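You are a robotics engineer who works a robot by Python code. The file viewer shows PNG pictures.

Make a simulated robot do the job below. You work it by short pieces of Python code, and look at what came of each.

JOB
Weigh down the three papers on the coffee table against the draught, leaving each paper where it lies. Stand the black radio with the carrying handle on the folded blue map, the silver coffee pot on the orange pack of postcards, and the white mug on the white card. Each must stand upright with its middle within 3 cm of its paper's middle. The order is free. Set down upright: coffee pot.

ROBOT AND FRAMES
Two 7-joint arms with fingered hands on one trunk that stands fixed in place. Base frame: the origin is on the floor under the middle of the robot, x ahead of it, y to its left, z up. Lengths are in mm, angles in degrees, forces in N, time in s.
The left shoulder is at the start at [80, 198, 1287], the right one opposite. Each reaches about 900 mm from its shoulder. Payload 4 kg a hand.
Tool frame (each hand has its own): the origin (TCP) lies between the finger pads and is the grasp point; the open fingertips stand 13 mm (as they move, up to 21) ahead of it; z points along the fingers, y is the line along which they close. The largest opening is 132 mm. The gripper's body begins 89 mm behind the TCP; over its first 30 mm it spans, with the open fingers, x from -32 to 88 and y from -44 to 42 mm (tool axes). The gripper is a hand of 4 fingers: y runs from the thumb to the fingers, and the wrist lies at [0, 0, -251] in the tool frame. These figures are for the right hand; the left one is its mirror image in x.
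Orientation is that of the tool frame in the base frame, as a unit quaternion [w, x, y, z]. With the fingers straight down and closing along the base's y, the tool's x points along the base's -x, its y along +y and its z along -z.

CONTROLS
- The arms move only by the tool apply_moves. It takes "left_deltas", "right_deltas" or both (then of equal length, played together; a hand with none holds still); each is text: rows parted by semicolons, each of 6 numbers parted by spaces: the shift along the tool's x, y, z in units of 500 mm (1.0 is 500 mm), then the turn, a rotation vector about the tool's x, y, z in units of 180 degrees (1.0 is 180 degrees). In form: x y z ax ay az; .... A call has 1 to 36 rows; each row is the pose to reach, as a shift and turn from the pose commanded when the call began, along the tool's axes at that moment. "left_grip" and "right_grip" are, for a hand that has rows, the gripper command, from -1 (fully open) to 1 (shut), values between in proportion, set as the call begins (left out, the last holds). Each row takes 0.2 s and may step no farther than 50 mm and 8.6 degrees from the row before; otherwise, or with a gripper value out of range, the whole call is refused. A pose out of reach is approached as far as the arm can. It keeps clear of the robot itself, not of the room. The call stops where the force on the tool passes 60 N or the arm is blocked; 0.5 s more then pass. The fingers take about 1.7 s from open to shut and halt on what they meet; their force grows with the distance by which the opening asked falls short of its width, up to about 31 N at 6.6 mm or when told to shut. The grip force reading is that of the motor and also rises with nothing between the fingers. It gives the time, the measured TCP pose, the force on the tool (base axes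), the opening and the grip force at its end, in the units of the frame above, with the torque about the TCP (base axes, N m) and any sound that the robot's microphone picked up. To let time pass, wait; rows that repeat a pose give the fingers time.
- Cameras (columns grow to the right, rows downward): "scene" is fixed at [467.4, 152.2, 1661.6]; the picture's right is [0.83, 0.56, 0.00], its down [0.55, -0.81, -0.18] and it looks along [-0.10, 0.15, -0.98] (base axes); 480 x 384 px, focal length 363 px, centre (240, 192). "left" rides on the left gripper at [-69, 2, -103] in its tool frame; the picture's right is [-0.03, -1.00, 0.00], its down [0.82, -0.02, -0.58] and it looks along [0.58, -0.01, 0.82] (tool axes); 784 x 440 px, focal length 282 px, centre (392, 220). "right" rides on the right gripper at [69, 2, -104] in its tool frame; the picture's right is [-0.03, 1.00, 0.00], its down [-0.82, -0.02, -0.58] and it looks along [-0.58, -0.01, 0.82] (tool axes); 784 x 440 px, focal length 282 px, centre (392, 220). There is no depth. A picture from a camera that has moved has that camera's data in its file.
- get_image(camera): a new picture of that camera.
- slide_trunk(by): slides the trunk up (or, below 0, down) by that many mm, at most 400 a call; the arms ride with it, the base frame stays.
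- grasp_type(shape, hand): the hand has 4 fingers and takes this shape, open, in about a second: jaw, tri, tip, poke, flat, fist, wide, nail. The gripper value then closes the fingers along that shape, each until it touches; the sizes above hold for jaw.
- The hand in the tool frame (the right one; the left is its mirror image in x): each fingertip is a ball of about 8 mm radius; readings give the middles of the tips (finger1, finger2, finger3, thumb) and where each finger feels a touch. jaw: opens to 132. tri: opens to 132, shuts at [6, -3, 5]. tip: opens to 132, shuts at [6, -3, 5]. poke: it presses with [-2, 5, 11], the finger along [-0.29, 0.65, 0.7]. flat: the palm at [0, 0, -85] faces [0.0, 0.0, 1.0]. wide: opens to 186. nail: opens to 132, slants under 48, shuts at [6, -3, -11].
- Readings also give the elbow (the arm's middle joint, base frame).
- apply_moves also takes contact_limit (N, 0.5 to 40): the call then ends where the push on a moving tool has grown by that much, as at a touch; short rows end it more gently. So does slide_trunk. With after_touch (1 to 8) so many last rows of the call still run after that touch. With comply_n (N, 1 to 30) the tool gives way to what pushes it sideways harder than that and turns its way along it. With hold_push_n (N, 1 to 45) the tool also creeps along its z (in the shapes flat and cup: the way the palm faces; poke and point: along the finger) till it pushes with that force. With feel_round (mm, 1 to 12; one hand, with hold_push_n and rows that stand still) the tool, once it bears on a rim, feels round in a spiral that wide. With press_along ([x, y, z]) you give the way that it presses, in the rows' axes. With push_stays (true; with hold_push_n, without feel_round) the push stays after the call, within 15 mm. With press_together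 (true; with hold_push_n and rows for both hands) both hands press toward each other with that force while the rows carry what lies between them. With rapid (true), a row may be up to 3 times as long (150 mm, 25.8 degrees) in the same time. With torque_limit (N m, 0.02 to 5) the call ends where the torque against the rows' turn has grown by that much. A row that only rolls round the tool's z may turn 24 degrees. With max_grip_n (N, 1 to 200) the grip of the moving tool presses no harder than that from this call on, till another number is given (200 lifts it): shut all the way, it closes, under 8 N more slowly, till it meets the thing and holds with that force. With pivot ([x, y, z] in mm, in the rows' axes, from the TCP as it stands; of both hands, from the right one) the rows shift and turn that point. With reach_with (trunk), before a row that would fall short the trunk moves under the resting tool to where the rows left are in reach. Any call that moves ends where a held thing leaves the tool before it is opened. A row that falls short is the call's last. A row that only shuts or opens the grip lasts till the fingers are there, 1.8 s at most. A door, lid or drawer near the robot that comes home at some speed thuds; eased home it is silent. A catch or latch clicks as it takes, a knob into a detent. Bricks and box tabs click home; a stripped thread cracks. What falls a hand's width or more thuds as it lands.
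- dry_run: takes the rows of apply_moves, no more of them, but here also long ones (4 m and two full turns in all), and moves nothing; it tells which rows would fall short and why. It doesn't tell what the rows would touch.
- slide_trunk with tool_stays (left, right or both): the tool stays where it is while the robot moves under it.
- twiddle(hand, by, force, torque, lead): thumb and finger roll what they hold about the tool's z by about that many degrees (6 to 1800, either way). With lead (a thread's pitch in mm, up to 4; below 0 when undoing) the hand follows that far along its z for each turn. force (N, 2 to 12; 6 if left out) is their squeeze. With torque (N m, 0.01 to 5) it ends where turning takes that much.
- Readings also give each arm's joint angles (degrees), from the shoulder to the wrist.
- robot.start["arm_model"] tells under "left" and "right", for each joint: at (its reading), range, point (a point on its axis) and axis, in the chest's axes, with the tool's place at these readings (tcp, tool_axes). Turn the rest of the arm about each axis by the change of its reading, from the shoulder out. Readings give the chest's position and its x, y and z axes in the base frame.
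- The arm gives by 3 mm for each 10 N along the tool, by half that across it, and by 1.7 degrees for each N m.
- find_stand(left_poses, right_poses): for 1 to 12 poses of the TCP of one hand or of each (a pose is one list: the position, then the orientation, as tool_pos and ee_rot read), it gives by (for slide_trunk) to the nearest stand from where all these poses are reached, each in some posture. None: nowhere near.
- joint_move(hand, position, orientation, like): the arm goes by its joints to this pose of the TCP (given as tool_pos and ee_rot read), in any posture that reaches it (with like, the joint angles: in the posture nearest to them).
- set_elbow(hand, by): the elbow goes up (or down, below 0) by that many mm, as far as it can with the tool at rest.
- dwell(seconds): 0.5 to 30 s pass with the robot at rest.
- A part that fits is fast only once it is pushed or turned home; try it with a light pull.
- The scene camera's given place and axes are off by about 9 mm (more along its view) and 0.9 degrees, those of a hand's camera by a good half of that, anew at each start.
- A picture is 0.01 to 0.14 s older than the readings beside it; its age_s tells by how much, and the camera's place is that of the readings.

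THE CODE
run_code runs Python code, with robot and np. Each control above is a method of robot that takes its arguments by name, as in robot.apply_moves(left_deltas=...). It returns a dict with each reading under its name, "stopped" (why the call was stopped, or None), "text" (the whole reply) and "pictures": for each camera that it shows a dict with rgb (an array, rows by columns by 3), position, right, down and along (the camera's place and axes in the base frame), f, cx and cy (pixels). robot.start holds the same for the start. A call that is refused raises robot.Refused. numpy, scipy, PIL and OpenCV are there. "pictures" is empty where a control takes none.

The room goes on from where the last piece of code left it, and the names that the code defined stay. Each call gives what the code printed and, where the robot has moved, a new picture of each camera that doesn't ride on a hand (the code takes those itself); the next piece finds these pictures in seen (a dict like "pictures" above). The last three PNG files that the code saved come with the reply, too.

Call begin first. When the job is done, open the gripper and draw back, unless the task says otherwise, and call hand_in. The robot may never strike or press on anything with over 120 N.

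Request:
begin()

```text
The code runs in /workdir/runs/start0.
time_s: 0.0
left_tool_pos: [318.0, 331.5, 775.1]
left_ee_rot: [0.0, 0.0, 1.0, 0.0]
left_ft_force: [-0.1, -0.6, 0.0]
left_moment: [0.05, 0.0, -0.04]
left_grip_width: 132.0
left_grip_force: 0.0
left_shape: jaw
left_fingertips: [[-17.9, 73.6, 5.3], [18.5, 73.9, 5.0], [17.4, -74.1, 4.7], [-18.0, -74.1, 4.7]]
left_joint angles: [29.4, -41.3, 55.3, 86.4, 43.9, -125.0, 104.5]
left_elbow: [49.5, 181.1, 1008.0]
right_tool_pos: [463.9, -295.8, 751.5]
right_ee_rot: [-0.001, 0.0, 1.0, -0.001]
right_ft_force: [0.4, -0.3, 0.0]
right_moment: [-0.03, 0.01, -0.02]
right_grip_width: 131.8
right_grip_force: 0.0
right_shape: jaw
right_fingertips: [[18.4, 74.6, 5.3], [-17.7, 73.3, 4.2], [-18.6, -73.5, 5.0], [18.1, -73.1, 4.5]]
right_joint angles: [14.3, 2.7, 14.1, 86.4, 133.2, 129.7, 28.9]
right_elbow: [167.5, -221.8, 970.2]
trunk travel left (down, up): [-697.0, 143.0]
chest position: [3.4, 0.1, 1287.9]
chest axes: [[1.0, 0.0, -0.0013], [0.0, 1.0, 0.0001], [0.0013, -0.0001, 1.0]]
at 0 s; pictures: scene
```

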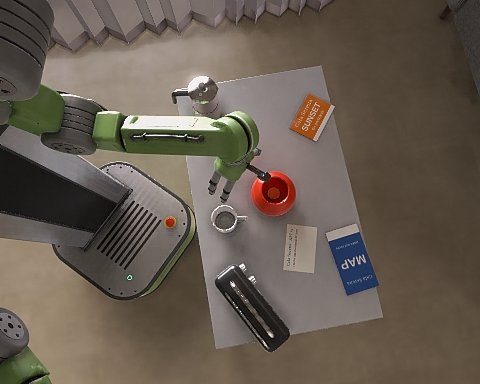

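```python
from PIL import Image
import json
print(robot.start.keys())
for k,v in robot.start.items():
    if k not in('pictures','text'): print(k,v)
p=robot.start['pictures']['scene']
print({k:v for k,v in p.items() if k!='rgb'})
Image.fromarray(p['rgb']).resize((1440,1152),Image.LANCZOS).save('scene.png')
for c in ['left','right']:
    r=robot.get_image(camera=c)
    q=r['pictures'][c]
    print({k:v for k,v in q.items() if k!='rgb'})
    Image.fromarray(q['rgb']).resize((1568,880),Image.LANCZOS).save(c+'.png')
```

```text
dict_keys(['stopped', 'text', 'time_s', 'left_tool_pos', 'left_ee_rot', 'left_ft_force', 'left_moment', 'left_grip_width', 'left_grip_force', 'left_shape', 'left_fingertips', 'left_joint angles', 'left_elbow', 'right_tool_pos', 'right_ee_rot', 'right_ft_force', 'right_moment', 'right_grip_width', 'right_grip_force', 'right_shape', 'right_fingertips', 'right_joint angles', 'right_elbow', 'trunk travel left (down, up)', 'chest position', 'chest axes', 'pictures', 'arm_model'])
stopped None
time_s 0.0
left_tool_pos [318.0, 331.5, 775.1]
left_ee_rot [0.0, 0.0, 1.0, 0.0]
left_ft_force [-0.1, -0.6, 0.0]
left_moment [0.05, 0.0, -0.04]
left_grip_width 132.0
left_grip_force 0.0
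left_shape jaw
left_fingertips [[-17.9, 73.6, 5.3], [18.5, 73.9, 5.0], [17.4, -74.1, 4.7], [-18.0, -74.1, 4.7]]
left_joint angles [29.4, -41.3, 55.3, 86.4, 43.9, -125.0, 104.5]
left_elbow [49.5, 181.1, 1008.0]
right_tool_pos [463.9, -295.8, 751.5]
right_ee_rot [-0.001, 0.0, 1.0, -0.001]
right_ft_force [0.4, -0.3, 0.0]
right_moment [-0.03, 0.01, -0.02]
right_grip_width 131.8
right_grip_force 0.0
right_shape jaw
right_fingertips [[18.4, 74.6, 5.3], [-17.7, 73.3, 4.2], [-18.6, -73.5, 5.0], [18.1, -73.1, 4.5]]
right_joint angles [14.3, 2.7, 14.1, 86.4, 133.2, 129.7, 28.9]
right_elbow [167.5, -221.8, 970.2]
trunk travel left (down, up) [-697.0, 143.0]
chest position [3.4, 0.1, 1287.9]
chest axes [[1.0, 0.0, -0.0013], [0.0, 1.0, 0.0001], [0.0013, -0.0001, 1.0]]
arm_model {'left': {'at': [29.4, -41.32, 55.31, 86.43, 43.85, -125.03, 104.46], 'range': [[-107.0, 107.0], [-66.0, 124.0], [-26.0, 95.0], [2.0, 147.0], [-164.0, 164.0], [-164.0, 164.0], [-172.0, 172.0]], 'point': [[78.2, 197.6, 100.3], [78.3, 197.6, 0.2], [-18.1, 143.2, -126.0], [47.9, 180.3, -280.2], [137.3, 230.6, -297.8], [315.0, 330.8, -260.0], [315.1, 330.8, -330.0]], 'axis': [[-0.0013, 0.0001, 1.0], [0.4909, -0.8712, 0.0007], [0.4909, -0.8712, 0.0007], [0.4909, -0.8712, 0.0007], [-0.8566, -0.4828, -0.1821], [-0.2173, -0.8388, 0.4993], [-0.0018, -0.0006, 1.0]], 'slides': [False, False, False, False, False, False, False], 'tcp': [315.4, 331.0, -511.4], 'tool_axes': [[-1.0, 0.0002, -0.0018], [0.0002, 1.0, 0.0006], [0.0018, 0.0006, -1.0]]}, 'right': {'at': [14.34, 2.67, 14.14, 86.44, 133.2, 129.69, 28.87], 'range': [[-107.0, 107.0], [-66.0, 124.0], [-26.0, 95.0], [2.0, 147.0], [-164.0, 164.0], [-164.0, 164.0], [-172.0, 172.0]], 'point': [[78.2, -197.4, 100.3], [78.3, -197.4, 0.3], [86.1, -199.4, -167.5], [166.8, -220.0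, -317.7], [266.9, -245.6, -330.3], [462.5, -295.6, -282.5], [462.6, -295.6, -352.5]], 'axis': [[0.0013, -0.0001, -1.0], [-0.2476, -0.9689, -0.0003], [-0.2476, -0.9689, -0.0003], [-0.2476, -0.9689, -0.0003], [0.9428, -0.241, 0.2304], [0.7593, 0.4179, -0.4988], [0.0018, -0.0001, -1.0]], 'slides': [False, False, False, False, False, False, False], 'tcp': [462.9, -295.6, -533.8], 'tool_axes': [[-1.0, 0.0002, -0.0018], [0.0002, 1.0, -0.0001], [0.0018, -0.0001, -1.0]]}}
{'position': array([ 467.4,  152.2, 1661.6]), 'right': array([0.8272, 0.5619, 0.    ]), 'down': array([ 0.5524, -0.8133, -0.1829]), 'along': array([-0.1028,  0.1513, -0.9831]), 'f': 362.7, 'cx': 240.0, 'cy': 192.0, 'age_s': 0.027}
{'position': array([386.9, 332.8, 878.4]), 'right': array([ 0.0238, -0.9997, -0.0012]), 'down': array([-0.8154, -0.0201,  0.5786]), 'along': array([-0.5785, -0.0128, -0.8156]), 'f': 282.0, 'cx': 392.0, 'cy': 220.0, 'age_s': 0.04}
{'position': array([ 395.3, -293. ,  854. ]), 'right': array([2.600e-02, 9.997e-01, 3.000e-04]), 'down': array([ 0.8165, -0.0214,  0.5768]), 'along': array([ 0.5766, -0.0147, -0.8169]), 'f': 282.0, 'cx': 392.0, 'cy': 220.0, 'age_s': 0.033}
at 0 s; pictures: scene.png, left.png, right.png
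```

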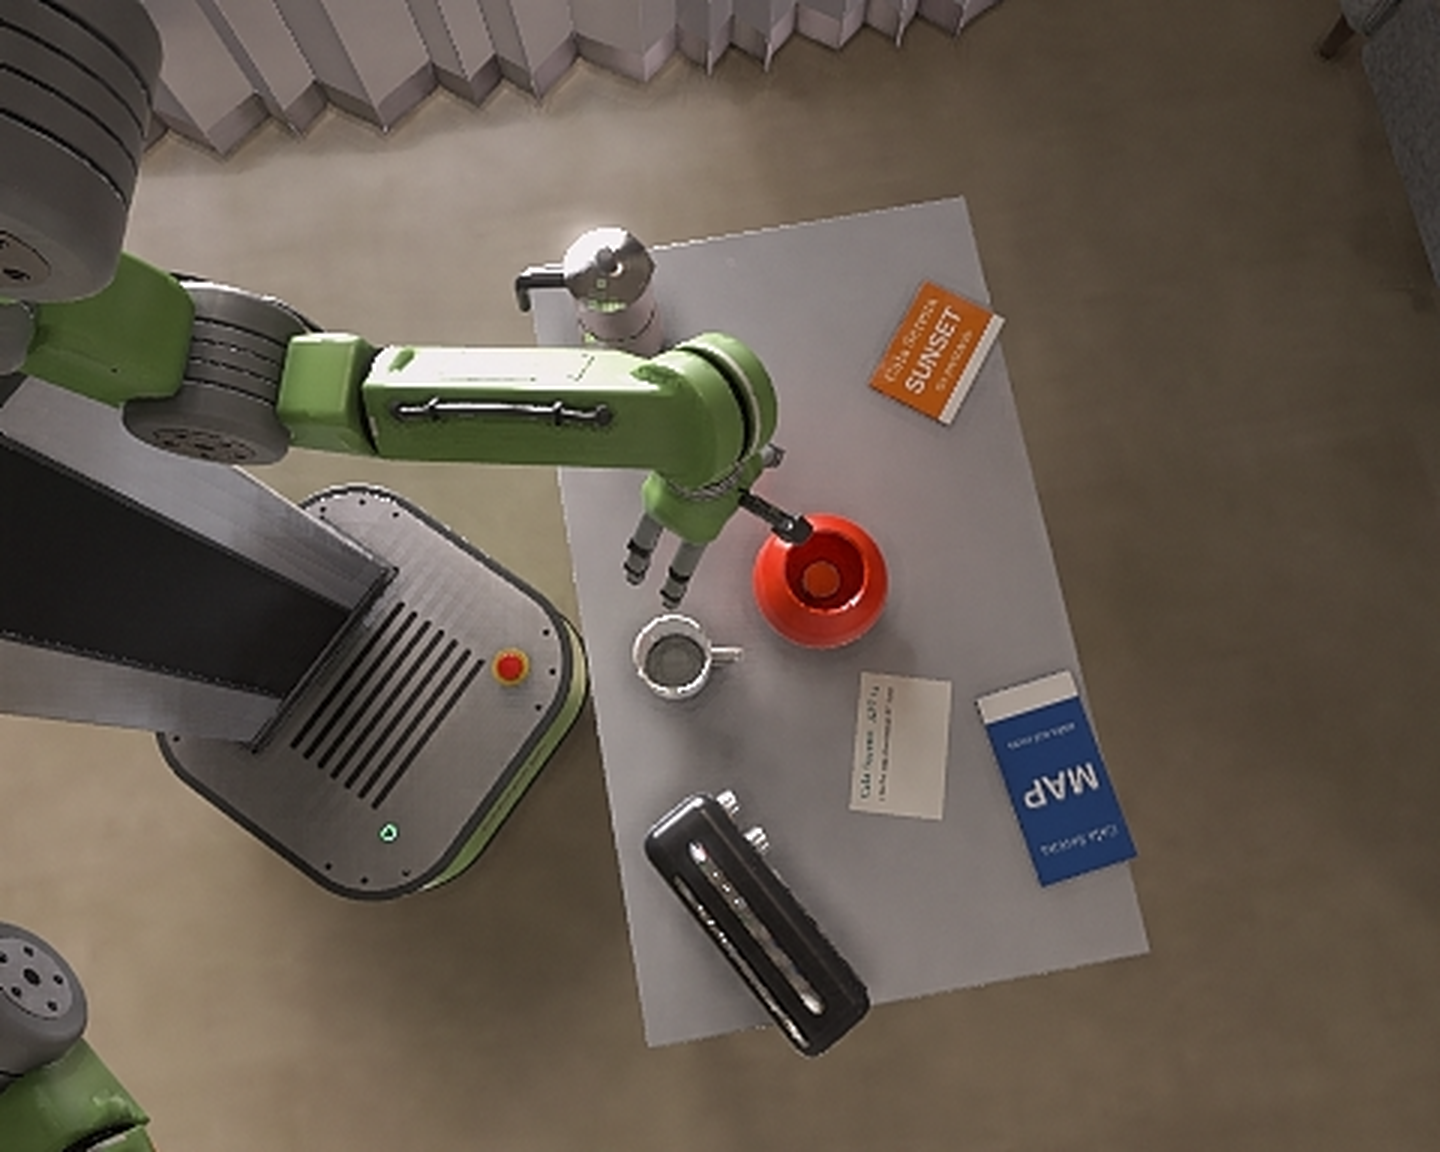

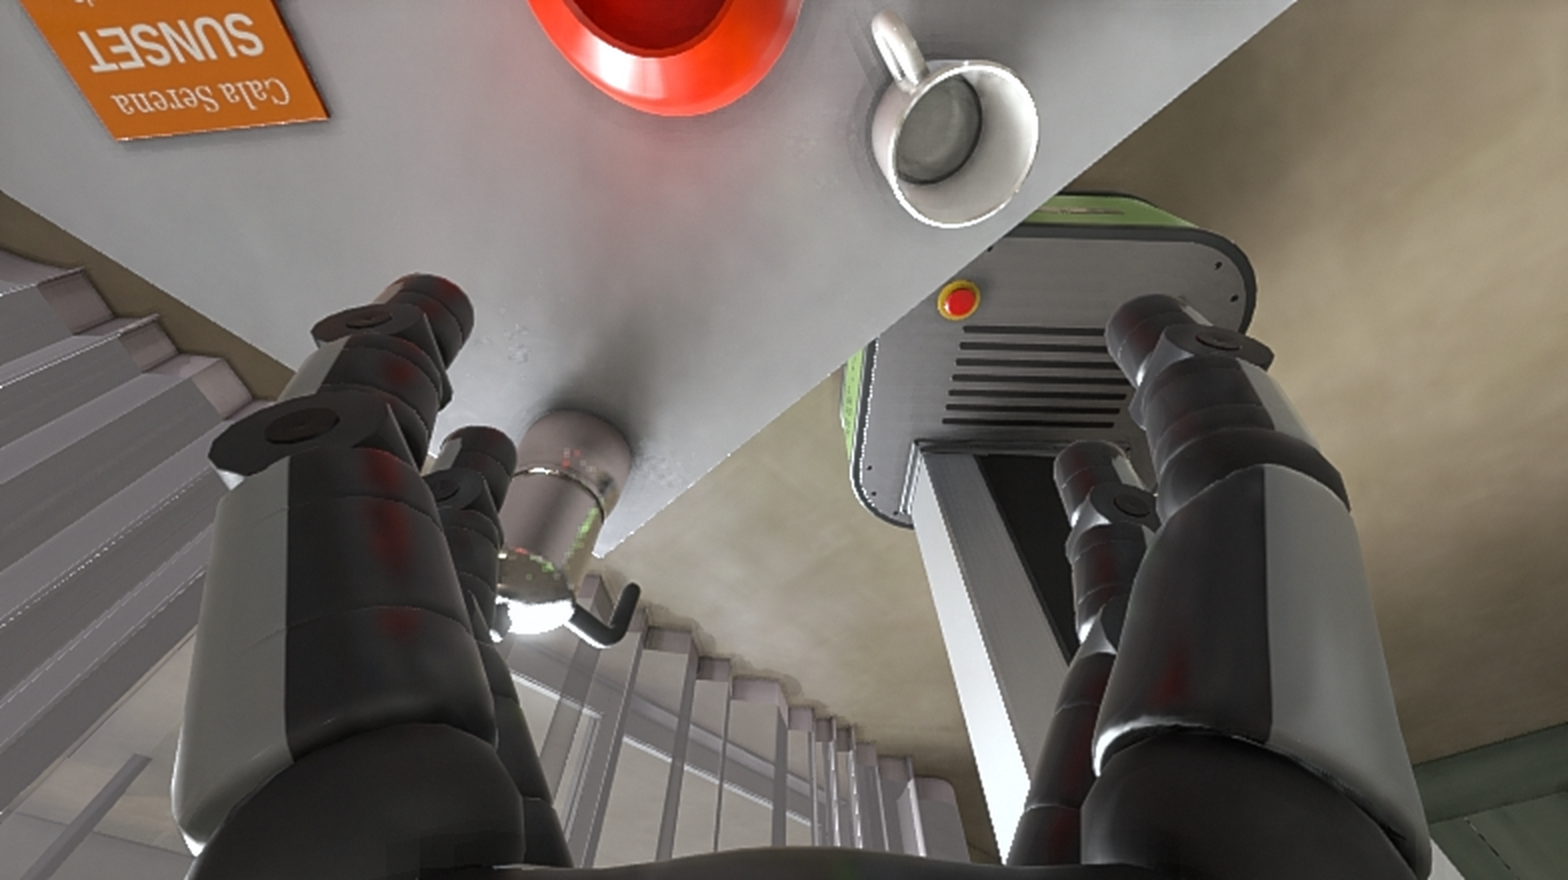

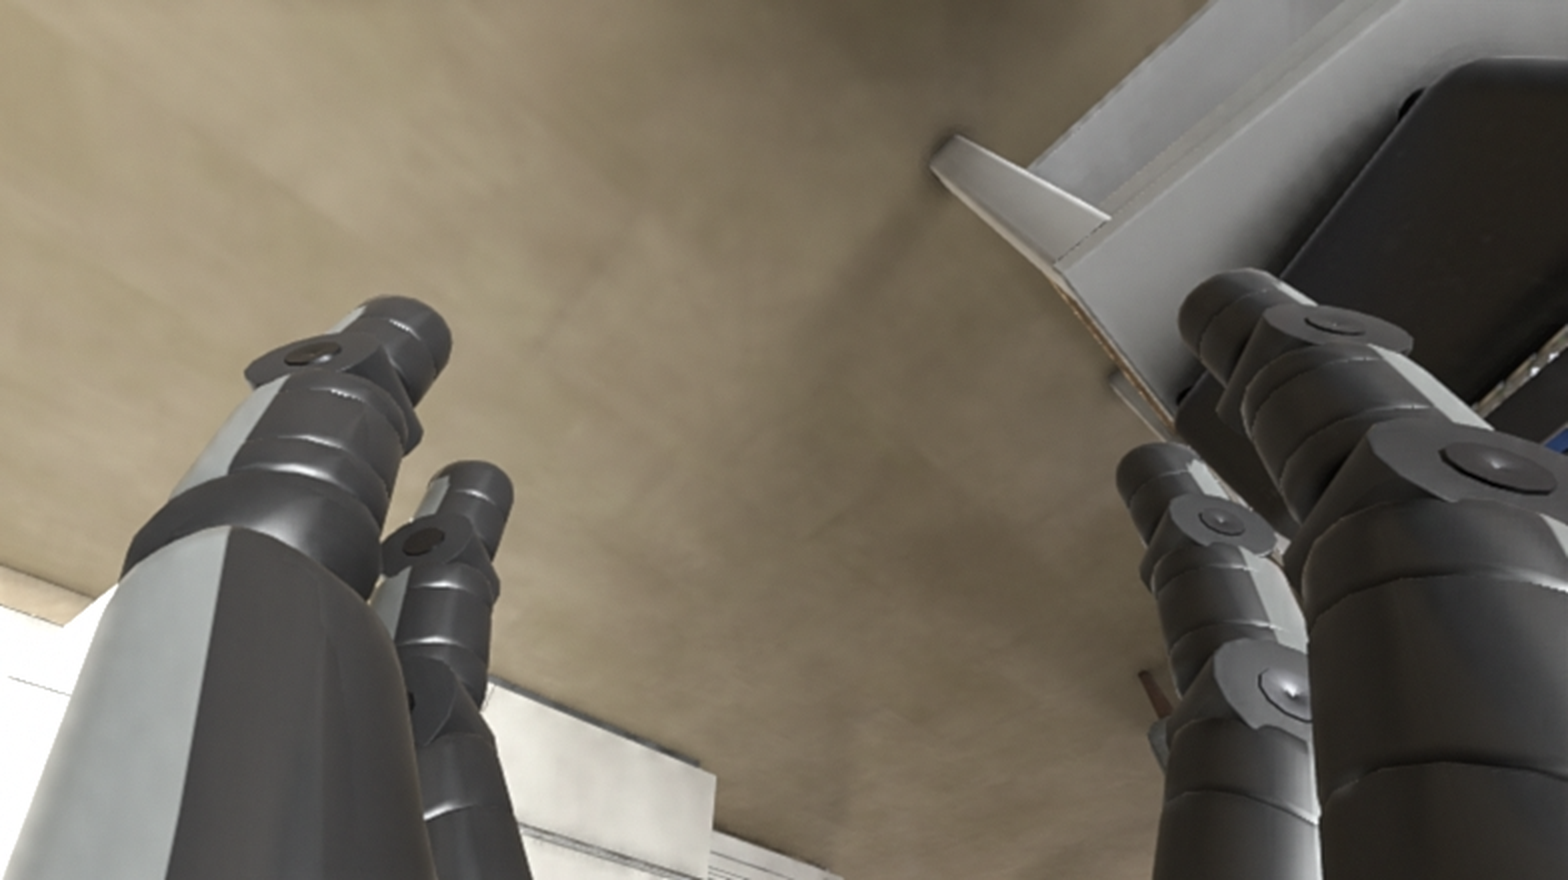

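```python
from scipy.spatial.transform import Rotation as Rot
import cv2
S0=robot.start['pictures']['scene']
L0=robot.get_image(camera='left')['pictures']['left']
R0=robot.get_image(camera='right')['pictures']['right']
def ray(p,u,v,s=1):
    u=(u+0.5)/s-0.5 if False else u/s; v=v/s
    d=np.array(p['along'])+(u-p['cx'])/p['f']*np.array(p['right'])+(v-p['cy'])/p['f']*np.array(p['down'])
    return np.array(p['position'],float),d/np.linalg.norm(d)
def onz(p,u,v,z,s=1):
    o,d=ray(p,u,v,s); return o+d*(z-o[2])/d[2]
def tri(*rays):
    A=np.zeros((3,3));b=np.zeros(3)
    for o,d in rays:
        M=np.eye(3)-np.outer(d,d);A+=M;b+=M@o
    x=np.linalg.solve(A,b)
    return x,[round(float(np.linalg.norm(np.cross(x-o,d))),1) for o,d in rays]
def proj(p,X):
    d=np.asarray(X,float)-np.array(p['position']); z=d@np.array(p['along'])
    return np.stack([p['cx']+p['f']*(d@np.array(p['right']))/z,p['cy']+p['f']*(d@np.array(p['down']))/z],-1)
np.set_printoptions(precision=1,suppress=True)
print(tri(ray(S0,925,282,3),ray(L0,117,139,2)))
print(tri(ray(S0,869,386,3),ray(L0,329,119,2)))
print('corner',tri(ray(S0,650,1046,3),ray(R0,1057,264,2)))
print('mug rim',tri(ray(S0,671,655,3),ray(L0,962,143,2)))
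print('mug handle',tri(ray(S0,742,655,3),ray(L0,882,15,2)))
print('pot knob',tri(ray(S0,610,260,3),ray(L0,495,635,2)))
print('pot handle end',tri(ray(S0,524,308,3),ray(L0,634,588,2)))
```

```text
(array([335.1, 758.2, 473.9]), [9.9, 9.9])
(array([351.2, 609. , 486.6]), [10.0, 10.0])
corner (array([ 544.8, -108.8,  458.5]), [17.2, 17.2])
mug rim (array([346.7, 229.7, 515.5]), [5.7, 5.7])
mug handle (array([406.1, 276.2, 451.9]), [5.8, 5.8])
pot knob (array([ 98.2, 499.7, 674.6]), [3.5, 3.5])
pot handle end (array([ 16.3, 445.6, 570.4]), [2.1, 2.1])
at 0 s; pictures: none, as the robot has not moved
```

```python
for z in (430,460):
  print(z)
  for n,(u,v) in dict(c1=(530,268),c2=(963,196),c3=(1148,952),c4=(650,1046),post=(936,352),card=(901,746),mapc=(1057,778),mug=(676,662),vase=(820,580),pot=(622,335)).items():
    print(n,onz(S0,u,v,z,3))
print(onz(S0,700,845,650,3),onz(S0,815,1010,650,3))
print(robot.start['text'])
```

```text
430
c1 [-66.3 527.  430. ]
c2 [318.7 903.6 430. ]
c3 [954.1 259.6 430. ]
c4 [ 563.2 -121.6  430. ]
post [399.3 712.7 430. ]
card [614.8 295.5 430. ]
mapc [777.3 363.3 430. ]
mug [353.1 231.6 430. ]
vase [436.4 402.5 430. ]
pot [ 75.9 519.1 430. ]
460
c1 [-53.3 517.8 460. ]
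c2 [322.3 885.3 460. ]
c3 [942.2 257.  460. ]
c4 [ 560.8 -115.   460. ]
post [400.9 699.  460. ]
card [611.2 292.  460. ]
mapc [769.8 358.2 460. ]
mug [355.9 229.6 460. ]
vase [437.2 396.4 460. ]
pot [ 85.4 510.2 460. ]
[485.7  93.1 650. ] [649.2  33.4 650. ]
time_s: 0.0
left_tool_pos: [318.0, 331.5, 775.1]
left_ee_rot: [0.0, 0.0, 1.0, 0.0]
left_ft_force: [-0.1, -0.6, 0.0]
left_moment: [0.05, 0.0, -0.04]
left_grip_width: 132.0
left_grip_force: 0.0
left_shape: jaw
left_fingertips: [[-17.9, 73.6, 5.3], [18.5, 73.9, 5.0], [17.4, -74.1, 4.7], [-18.0, -74.1, 4.7]]
left_joint angles: [29.4, -41.3, 55.3, 86.4, 43.9, -125.0, 104.5]
left_elbow: [49.5, 181.1, 1008.0]
right_tool_pos: [463.9, -295.8, 751.5]
right_ee_rot: [-0.001, 0.0, 1.0, -0.001]
right_ft_force: [0.4, -0.3, 0.0]
right_moment: [-0.03, 0.01, -0.02]
right_grip_width: 131.8
right_grip_force: 0.0
right_shape: jaw
right_fingertips: [[18.4, 74.6, 5.3], [-17.7, 73.3, 4.2], [-18.6, -73.5, 5.0], [18.1, -73.1, 4.5]]
right_joint angles: [14.3, 2.7, 14.1, 86.4, 133.2, 129.7, 28.9]
right_elbow: [167.5, -221.8, 970.2]
trunk travel left (down, up): [-697.0, 143.0]
chest position: [3.4, 0.1, 1287.9]
chest axes: [[1.0, 0.0, -0.0013], [0.0, 1.0, 0.0001], [0.0013, -0.0001, 1.0]]
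at 0 s; pictures: none, as the robot has not moved
```

```python
ST=dict(robot.start)
def upd(r):
    for k,v in r.items():
        if k not in('pictures',): ST[k]=v
    return r
def q2R(q): return Rot.from_quat([q[1],q[2],q[3],q[0]])
def R2q(R):
    x=R.as_quat(); return [float(x[3]),float(x[0]),float(x[1]),float(x[2])]
def pose(h): return np.array(ST[h+'_tool_pos'],float),q2R(ST[h+'_ee_rot'])
DOWN=q2R([0,0,1,0])
def Rz(a): return Rot.from_euler('z',a,degrees=True)
def Ry(a): return Rot.from_euler('y',a,degrees=True)
def Rx(a): return Rot.from_euler('x',a,degrees=True)
def mkrows(p0,R0,wps,step=40,ang=7,ease=False):
    rows=[];pa,Ra=p0,R0
    for p,R in wps:
        p=np.array(p,float)
        if R is None: R=Ra
        rv=(Ra.inv()*R).as_rotvec()
        n=max(1,int(np.ceil(max(np.linalg.norm(p-pa)/step,np.degrees(np.linalg.norm(rv))/ang))))
        if ease: n=int(np.ceil(n*1.6))
        for i in range(1,n+1):
            t=i/n
            if ease: t=0.5-0.5*np.cos(np.pi*t)
            pi=pa+(p-pa)*t; Ri=Ra*Rot.from_rotvec(rv*t)
            rows.append(np.r_[R0.inv().apply(pi-p0)/500,(R0.inv()*Ri).as_rotvec()/np.pi])
        pa,Ra=p,R
    return rows
def txt(rows): return '; '.join(' '.join('%.5f'%x for x in r) for r in rows)
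def show(r,h='left'):
    print('t',r.get('time_s'),'stopped',r.get('stopped'),'| pos',r.get(h+'_tool_pos'),'q',r.get(h+'_ee_rot'),'F',r.get(h+'_ft_force'),'M',r.get(h+'_moment'),'w',r.get(h+'_grip_width'),'gf',r.get(h+'_grip_force'),'chest',r.get('chest position'))
    for k in r:
        if k not in robot.start: print('   ',k,':',r[k])
def move(h,wps,step=40,ang=7,ease=False,grip=None,verbose=True,**kw):
    p0,R0=pose(h)
    rows=mkrows(p0,R0,wps,step,ang,ease)
    assert len(rows)<=36,len(rows)
    a={h+'_deltas':txt(rows)}
    if grip is not None: a[h+'_grip']=grip
    r=upd(robot.apply_moves(**a,**kw))
    if verbose: show(r,h)
    return r
def dry(h,wps,step=40,ang=7):
    p0,R0=pose(h)
    rows=mkrows(p0,R0,wps,step,ang)
    r=robot.dry_run(**{h+'_deltas':txt(rows)})
    print(r['text']); return r
VIEWS=[]
def snap(h='left',name=None,s=2):
    r=robot.get_image(camera=h); q=r['pictures'][h]
    q['tp'],q['tR']=pose(h); q['cam']=h
    VIEWS.append(q)
    Image.fromarray(q['rgb']).resize((q['rgb'].shape[1]*s,q['rgb'].shape[0]*s),Image.LANCZOS).save(name or 'v%d.png'%(len(VIEWS)-1))
    print('view',len(VIEWS)-1,q['position'],q['along'])
    return q
snap(name='tmp.png')
dry('left',[([318,331,900],DOWN),([500,400,900],DOWN),([600,300,900],DOWN)])
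```

```text
view 0 [386.9 332.8 878.4] [-0.6 -0.  -0.8]
left hand would fall short: row 4 (row 4: the arm would meet the robot's body; short by 20.0 mm and 0.0 degrees; another posture of the arm reaches the last pose; with reach_with the robot looks for a place from which the rows are in reach)
left fingertips at the last pose, as now bent (base frame): [[617.0, 373.0, 895.0], [581.0, 373.0, 895.0], [581.0, 225.0, 895.0], [617.0, 225.0, 895.0]]
at 0 s; pictures: scene, tmp.png
```

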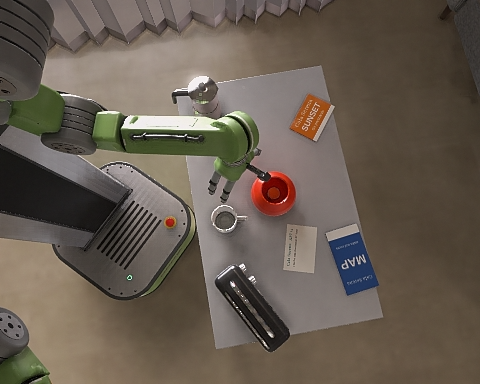

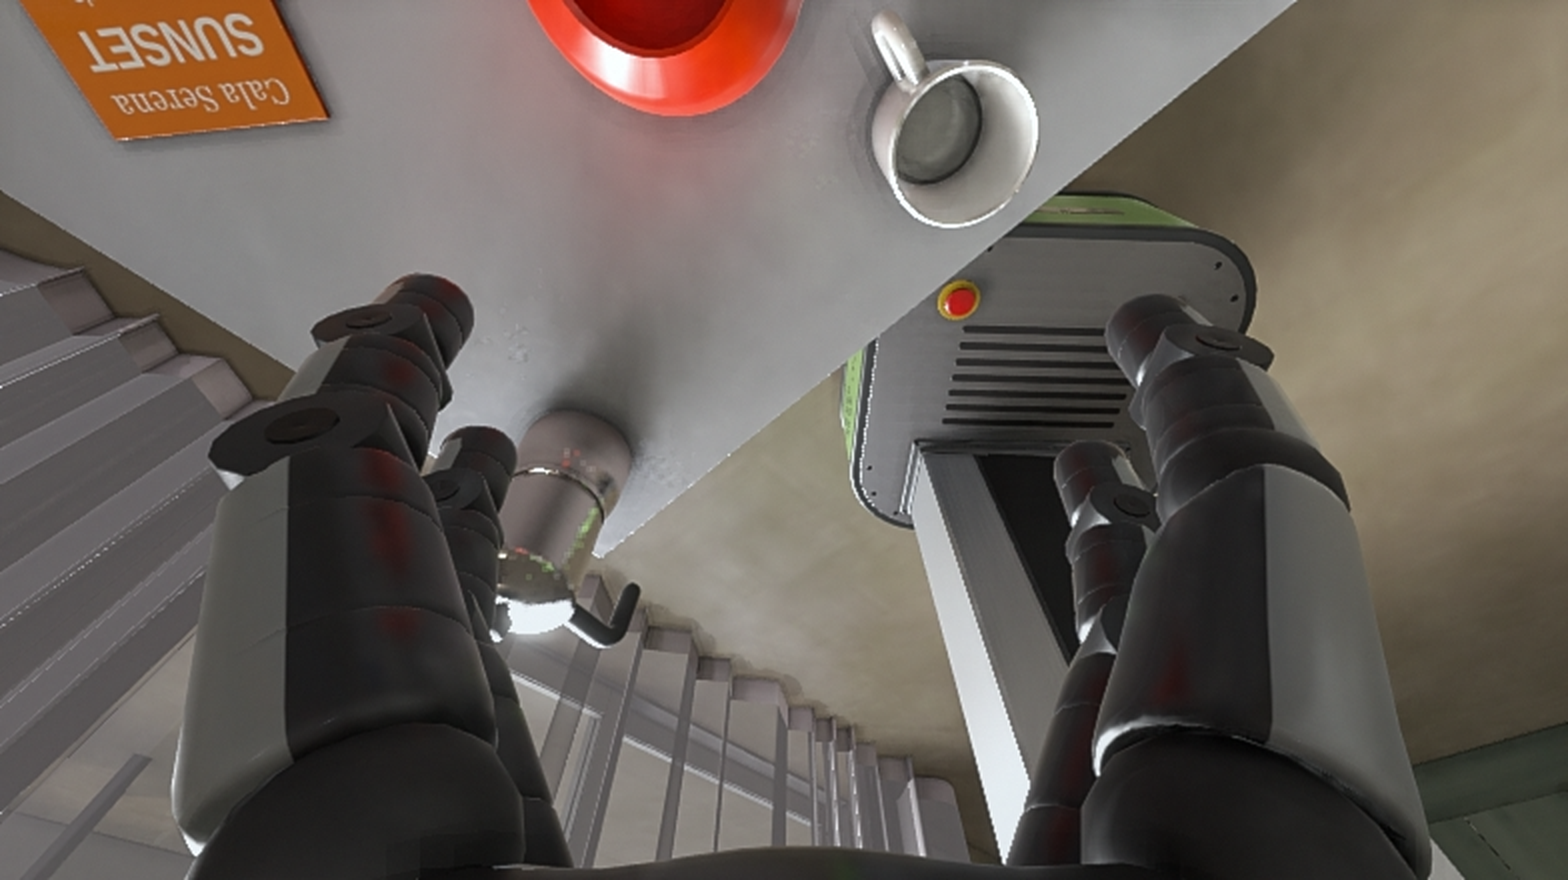

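```python
AM=robot.start['arm_model']
def fk(h,q,chest=None,full=False):
    m=AM[h]; R=np.eye(3); t=np.zeros(3); pts=[]
    for i in range(7):
        a=np.array(m['axis'][i]);a=a/np.linalg.norm(a);p=np.array(m['point'][i])
        pts.append(R@p+t)
        Ri=Rot.from_rotvec(a*np.radians(q[i]-m['at'][i])).as_matrix()
        t=R@(p-Ri@p)+t; R=R@Ri
    c=np.array(ST['chest position'] if chest is None else chest)
    P=R@np.array(m['tcp'])+t+c; Rt=R@np.array(m['tool_axes']).T
    if full: return P,Rt,np.array(pts)+c
    return P,Rt
print(fk('left',ST['left_joint angles'],full=True))
from scipy.optimize import least_squares
def ik(h,P,R,q0,chest=None,w=0.02):
    lo,hi=np.array(AM[h]['range']).T
    Rm=R.as_matrix()
    def f(q):
        p,r=fk(h,q,chest)
        return np.r_[p-P,np.degrees(Rot.from_matrix(Rm.T@r).as_rotvec())*4,w*(q-np.array(q0))]
    s=least_squares(f,np.clip(q0,lo+2.1,hi-2.1),bounds=(lo+2,hi-2))
    e=f(s.x)
    return s.x,np.linalg.norm(e[:3]),np.linalg.norm(e[3:6])/4
dry('left',[([450,331,800],Ry(-10)*DOWN),([600,400,850],Ry(-25)*DOWN)])
dry('left',[([450,450,820],Rz(30)*Ry(-10)*DOWN),([450,600,850],Rz(50)*Ry(-25)*DOWN)])
```

```text
(array([319. , 330.9, 776.4]), array([[-1., -0.,  0.],
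       [-0.,  1., -0.],
       [-0., -0., -1.]]), array([[  81.6,  197.7, 1388.2],
       [  81.7,  197.7, 1288.1],
       [ -14.7,  143.3, 1161.9],
       [  51.4,  180.4, 1007.7],
       [ 140.8,  230.7,  990. ],
       [ 318.5,  330.9, 1027.8],
       [ 318.6,  330.9,  957.8]]))
every row is in reach
left fingertips at the last pose, as now bent (base frame): [[617.0, 473.0, 853.0], [585.0, 473.0, 838.0], [585.0, 325.0, 838.0], [617.0, 325.0, 853.0]]
every row is in reach
left fingertips at the last pose, as now bent (base frame): [[404.0, 661.0, 853.0], [383.0, 636.0, 838.0], [496.0, 541.0, 838.0], [517.0, 566.0, 853.0]]
at 0 s; pictures: scene
```

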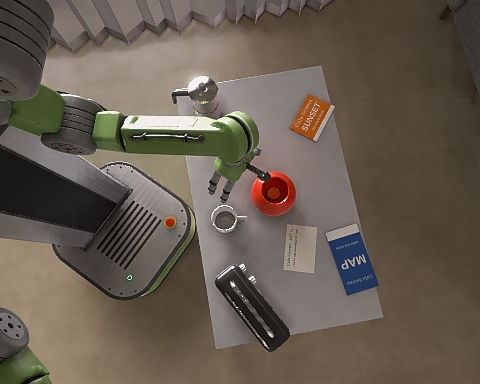

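```python
move('left',[([450,450,820],Rz(30)*Ry(-10)*DOWN),([450,600,850],Rz(50)*Ry(-25)*DOWN)]);snap()
move('left',[([650,380,850],Rz(20)*Ry(-30)*DOWN)]);snap()
move('left',[([680,200,860],Rz(0)*Ry(-25)*DOWN)]);snap()
```

```text
t 3.0 stopped None | pos [449.7, 600.1, 851.2] q [0.194, -0.412, 0.886, 0.093] F [0.1, 0.2, 0.3] M [0.0, 0.05, 0.0] w 132.0 gf 0.0 chest [2.6, 2.1, 1282.2]
    left joints allow a turn about the tool's z of : [300.0, -50.0]
view 1 [459.5 615.5 974.1] [-0.1 -0.1 -1. ]
t 5.2 stopped None | pos [650.3, 373.4, 850.9] q [0.257, -0.168, 0.951, 0.044] F [-0.6, 0.0, 0.2] M [-0.05, 0.02, -0.03] w 132.0 gf 0.1 chest [3.2, -0.4, 1282.8]
    left joints allow a turn about the tool's z of : [290.0, -50.0]
view 2 [655.3 377.9 975.6] [-0.1 -0.  -1. ]
t 7.2 stopped None | pos [677.3, 202.2, 858.8] q [0.218, -0.004, 0.976, 0.0] F [-0.2, 0.0, 0.2] M [0.0, 0.01, 0.0] w 132.0 gf 0.1 chest [3.3, -0.4, 1280.5]
    left joints allow a turn about the tool's z of : [290.0, -50.0]
view 3 [696.1 204.3 981.3] [-0.2 -0.  -1. ]
at 7 s; pictures: scene, v1.png, v2.png, v3.png
```

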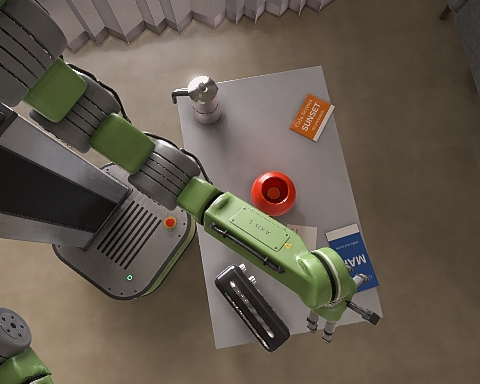

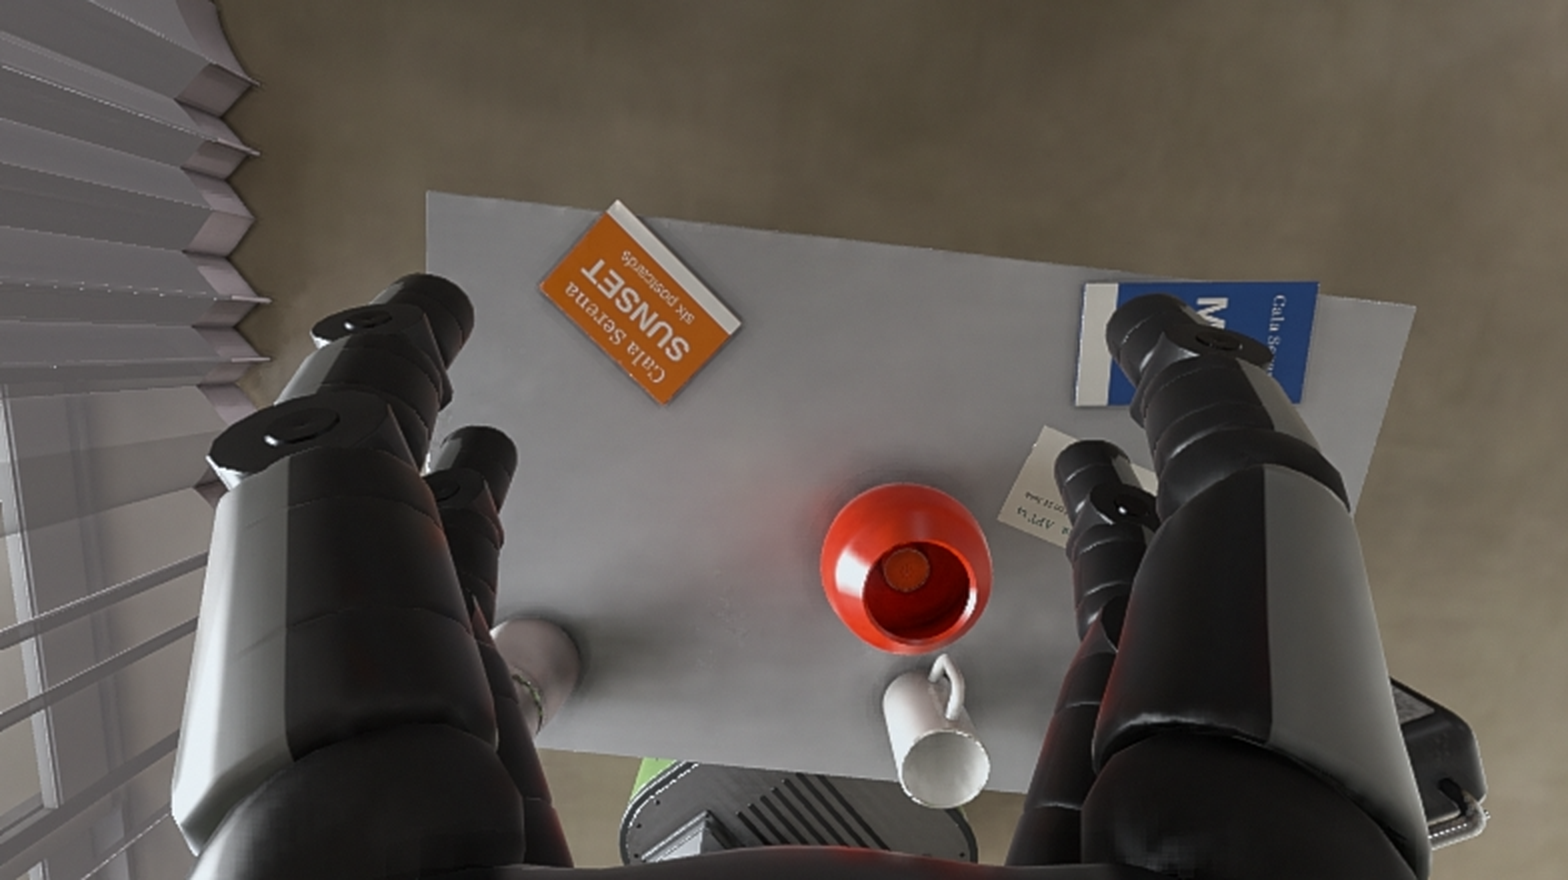

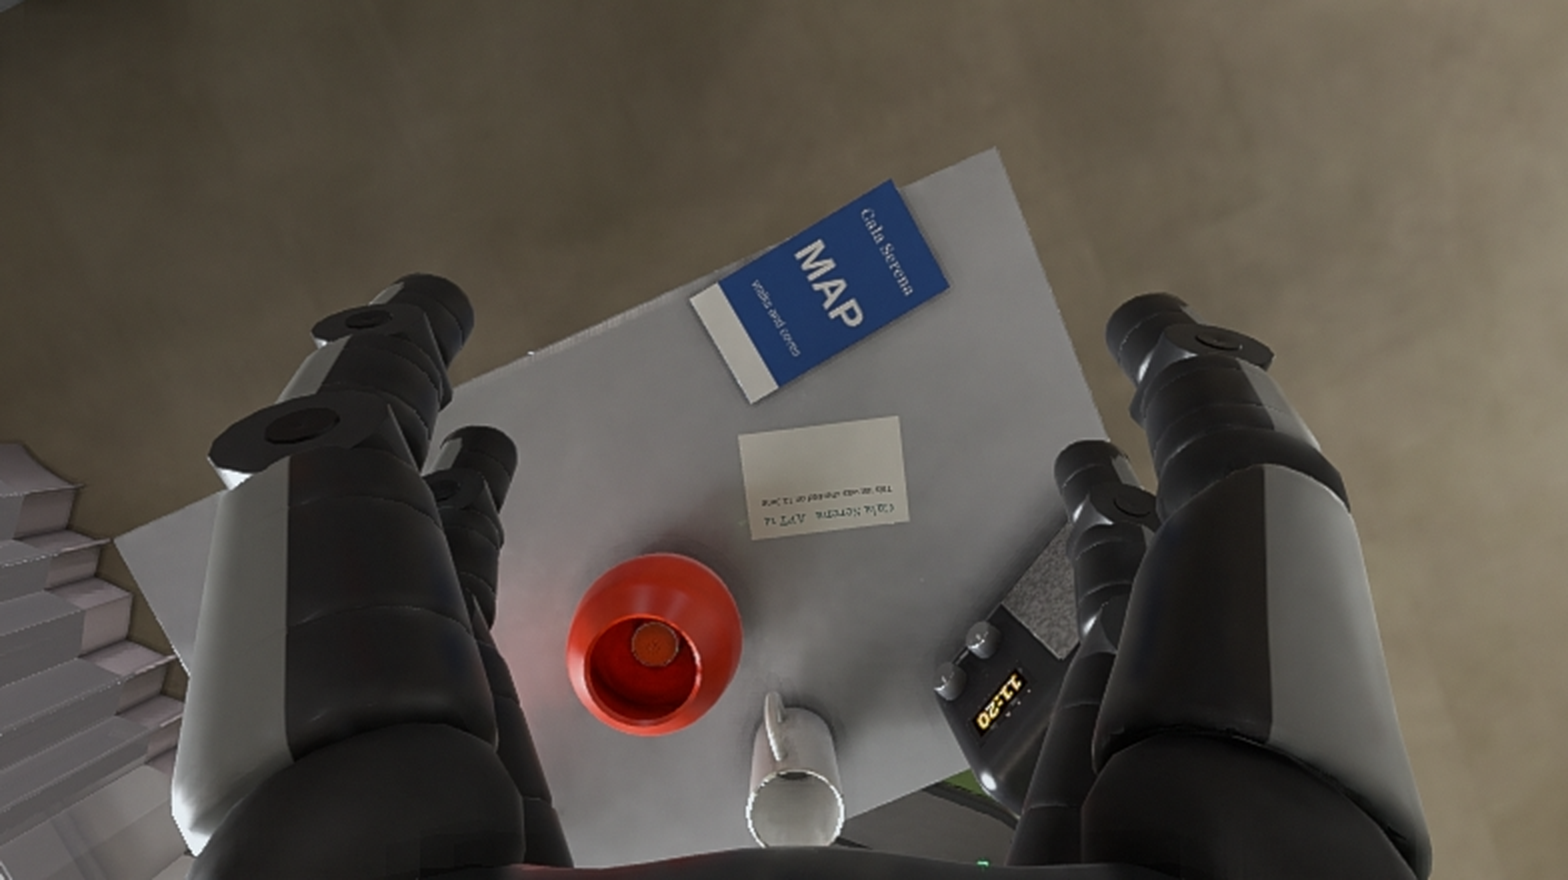

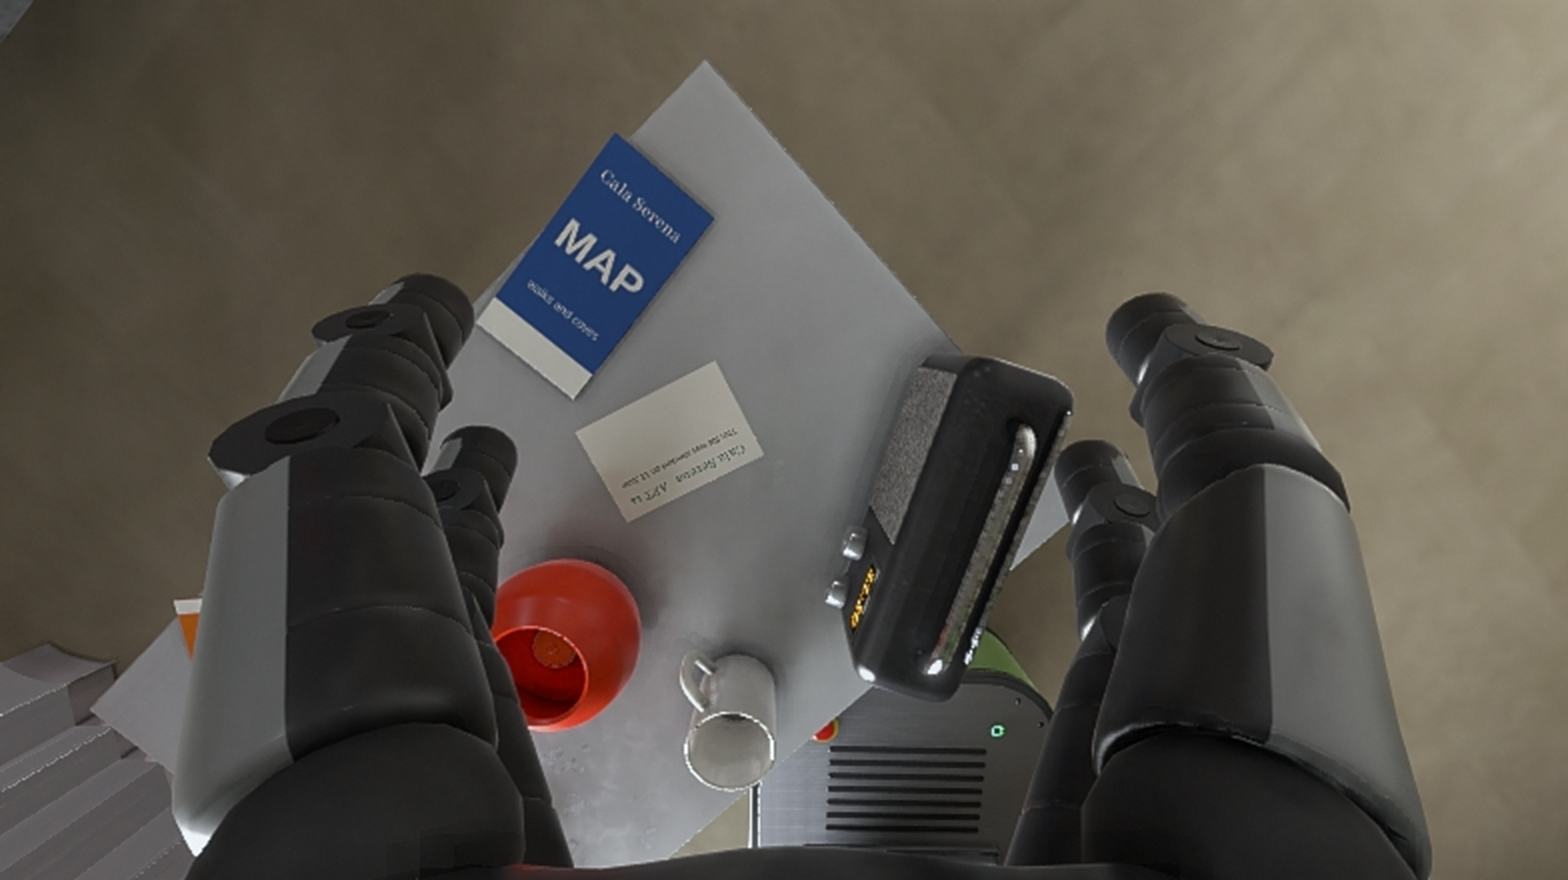

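```python
def snap(h='left',name=None,s=2):
    r=upd(robot.get_image(camera=h)); q=r['pictures'][h]
    q['tp'],q['tR']=pose(h); q['cam']=h
    VIEWS.append(q)
    Image.fromarray(q['rgb']).resize((q['rgb'].shape[1]*s,q['rgb'].shape[0]*s),Image.LANCZOS).save(name or 'v%d.png'%(len(VIEWS)-1))
    print('view',len(VIEWS)-1,q['position'],np.round(q['along'],3).tolist(),'tcp',q['tp'], [k for k in r if 'pos' in k])
    return q
upd(robot.dwell(seconds=0.5)); print(pose('left')[0]); snap(name='tmp.png')
move('left',[([640,300,830],Rz(70)*DOWN*Rx(0))]);upd(robot.dwell(seconds=0.5));snap()
move('left',[([560,60,840],Rz(-20)*Ry(-25)*DOWN)]);upd(robot.dwell(seconds=0.5));snap()
```

```text
[677.  202.5 858.9]
view 4 [695.7 204.6 981.3] [-0.174, -0.017, -0.984] tcp [677.  202.5 858.9] []
t 10.5 stopped None | pos [646.8, 295.7, 831.9] q [0.022, -0.517, 0.856, 0.001] F [0.4, -0.3, 0.6] M [0.01, 0.0, -0.02] w 132.0 gf 0.0 chest [2.7, 1.2, 1285.6]
    left hand out of reach, approached as far as the arm can : row 11 (row 11: joint 4, 7 at its end (1 is at the shoulder); short by 9.0 mm and 8.0 degrees)
    left joints allow a turn about the tool's z of : [350.0, 0.0]
view 5 [676.5 356.2 937.8] [-0.226, -0.498, -0.837] tcp [647.1 295.6 831.9] []
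t 14.1 stopped None | pos [559.4, 59.7, 840.6] q [0.217, 0.17, 0.961, -0.038] F [-0.2, -0.4, 0.1] M [-0.02, -0.03, -0.01] w 132.0 gf 0.0 chest [2.8, -0.8, 1285.9]
    left joints allow a turn about the tool's z of : [290.0, -60.0]
view 6 [576.9  56.  963.6] [-0.165, 0.044, -0.985] tcp [559.1  59.6 840.8] []
at 15 s; pictures: scene, tmp.png, v5.png, v6.png
```

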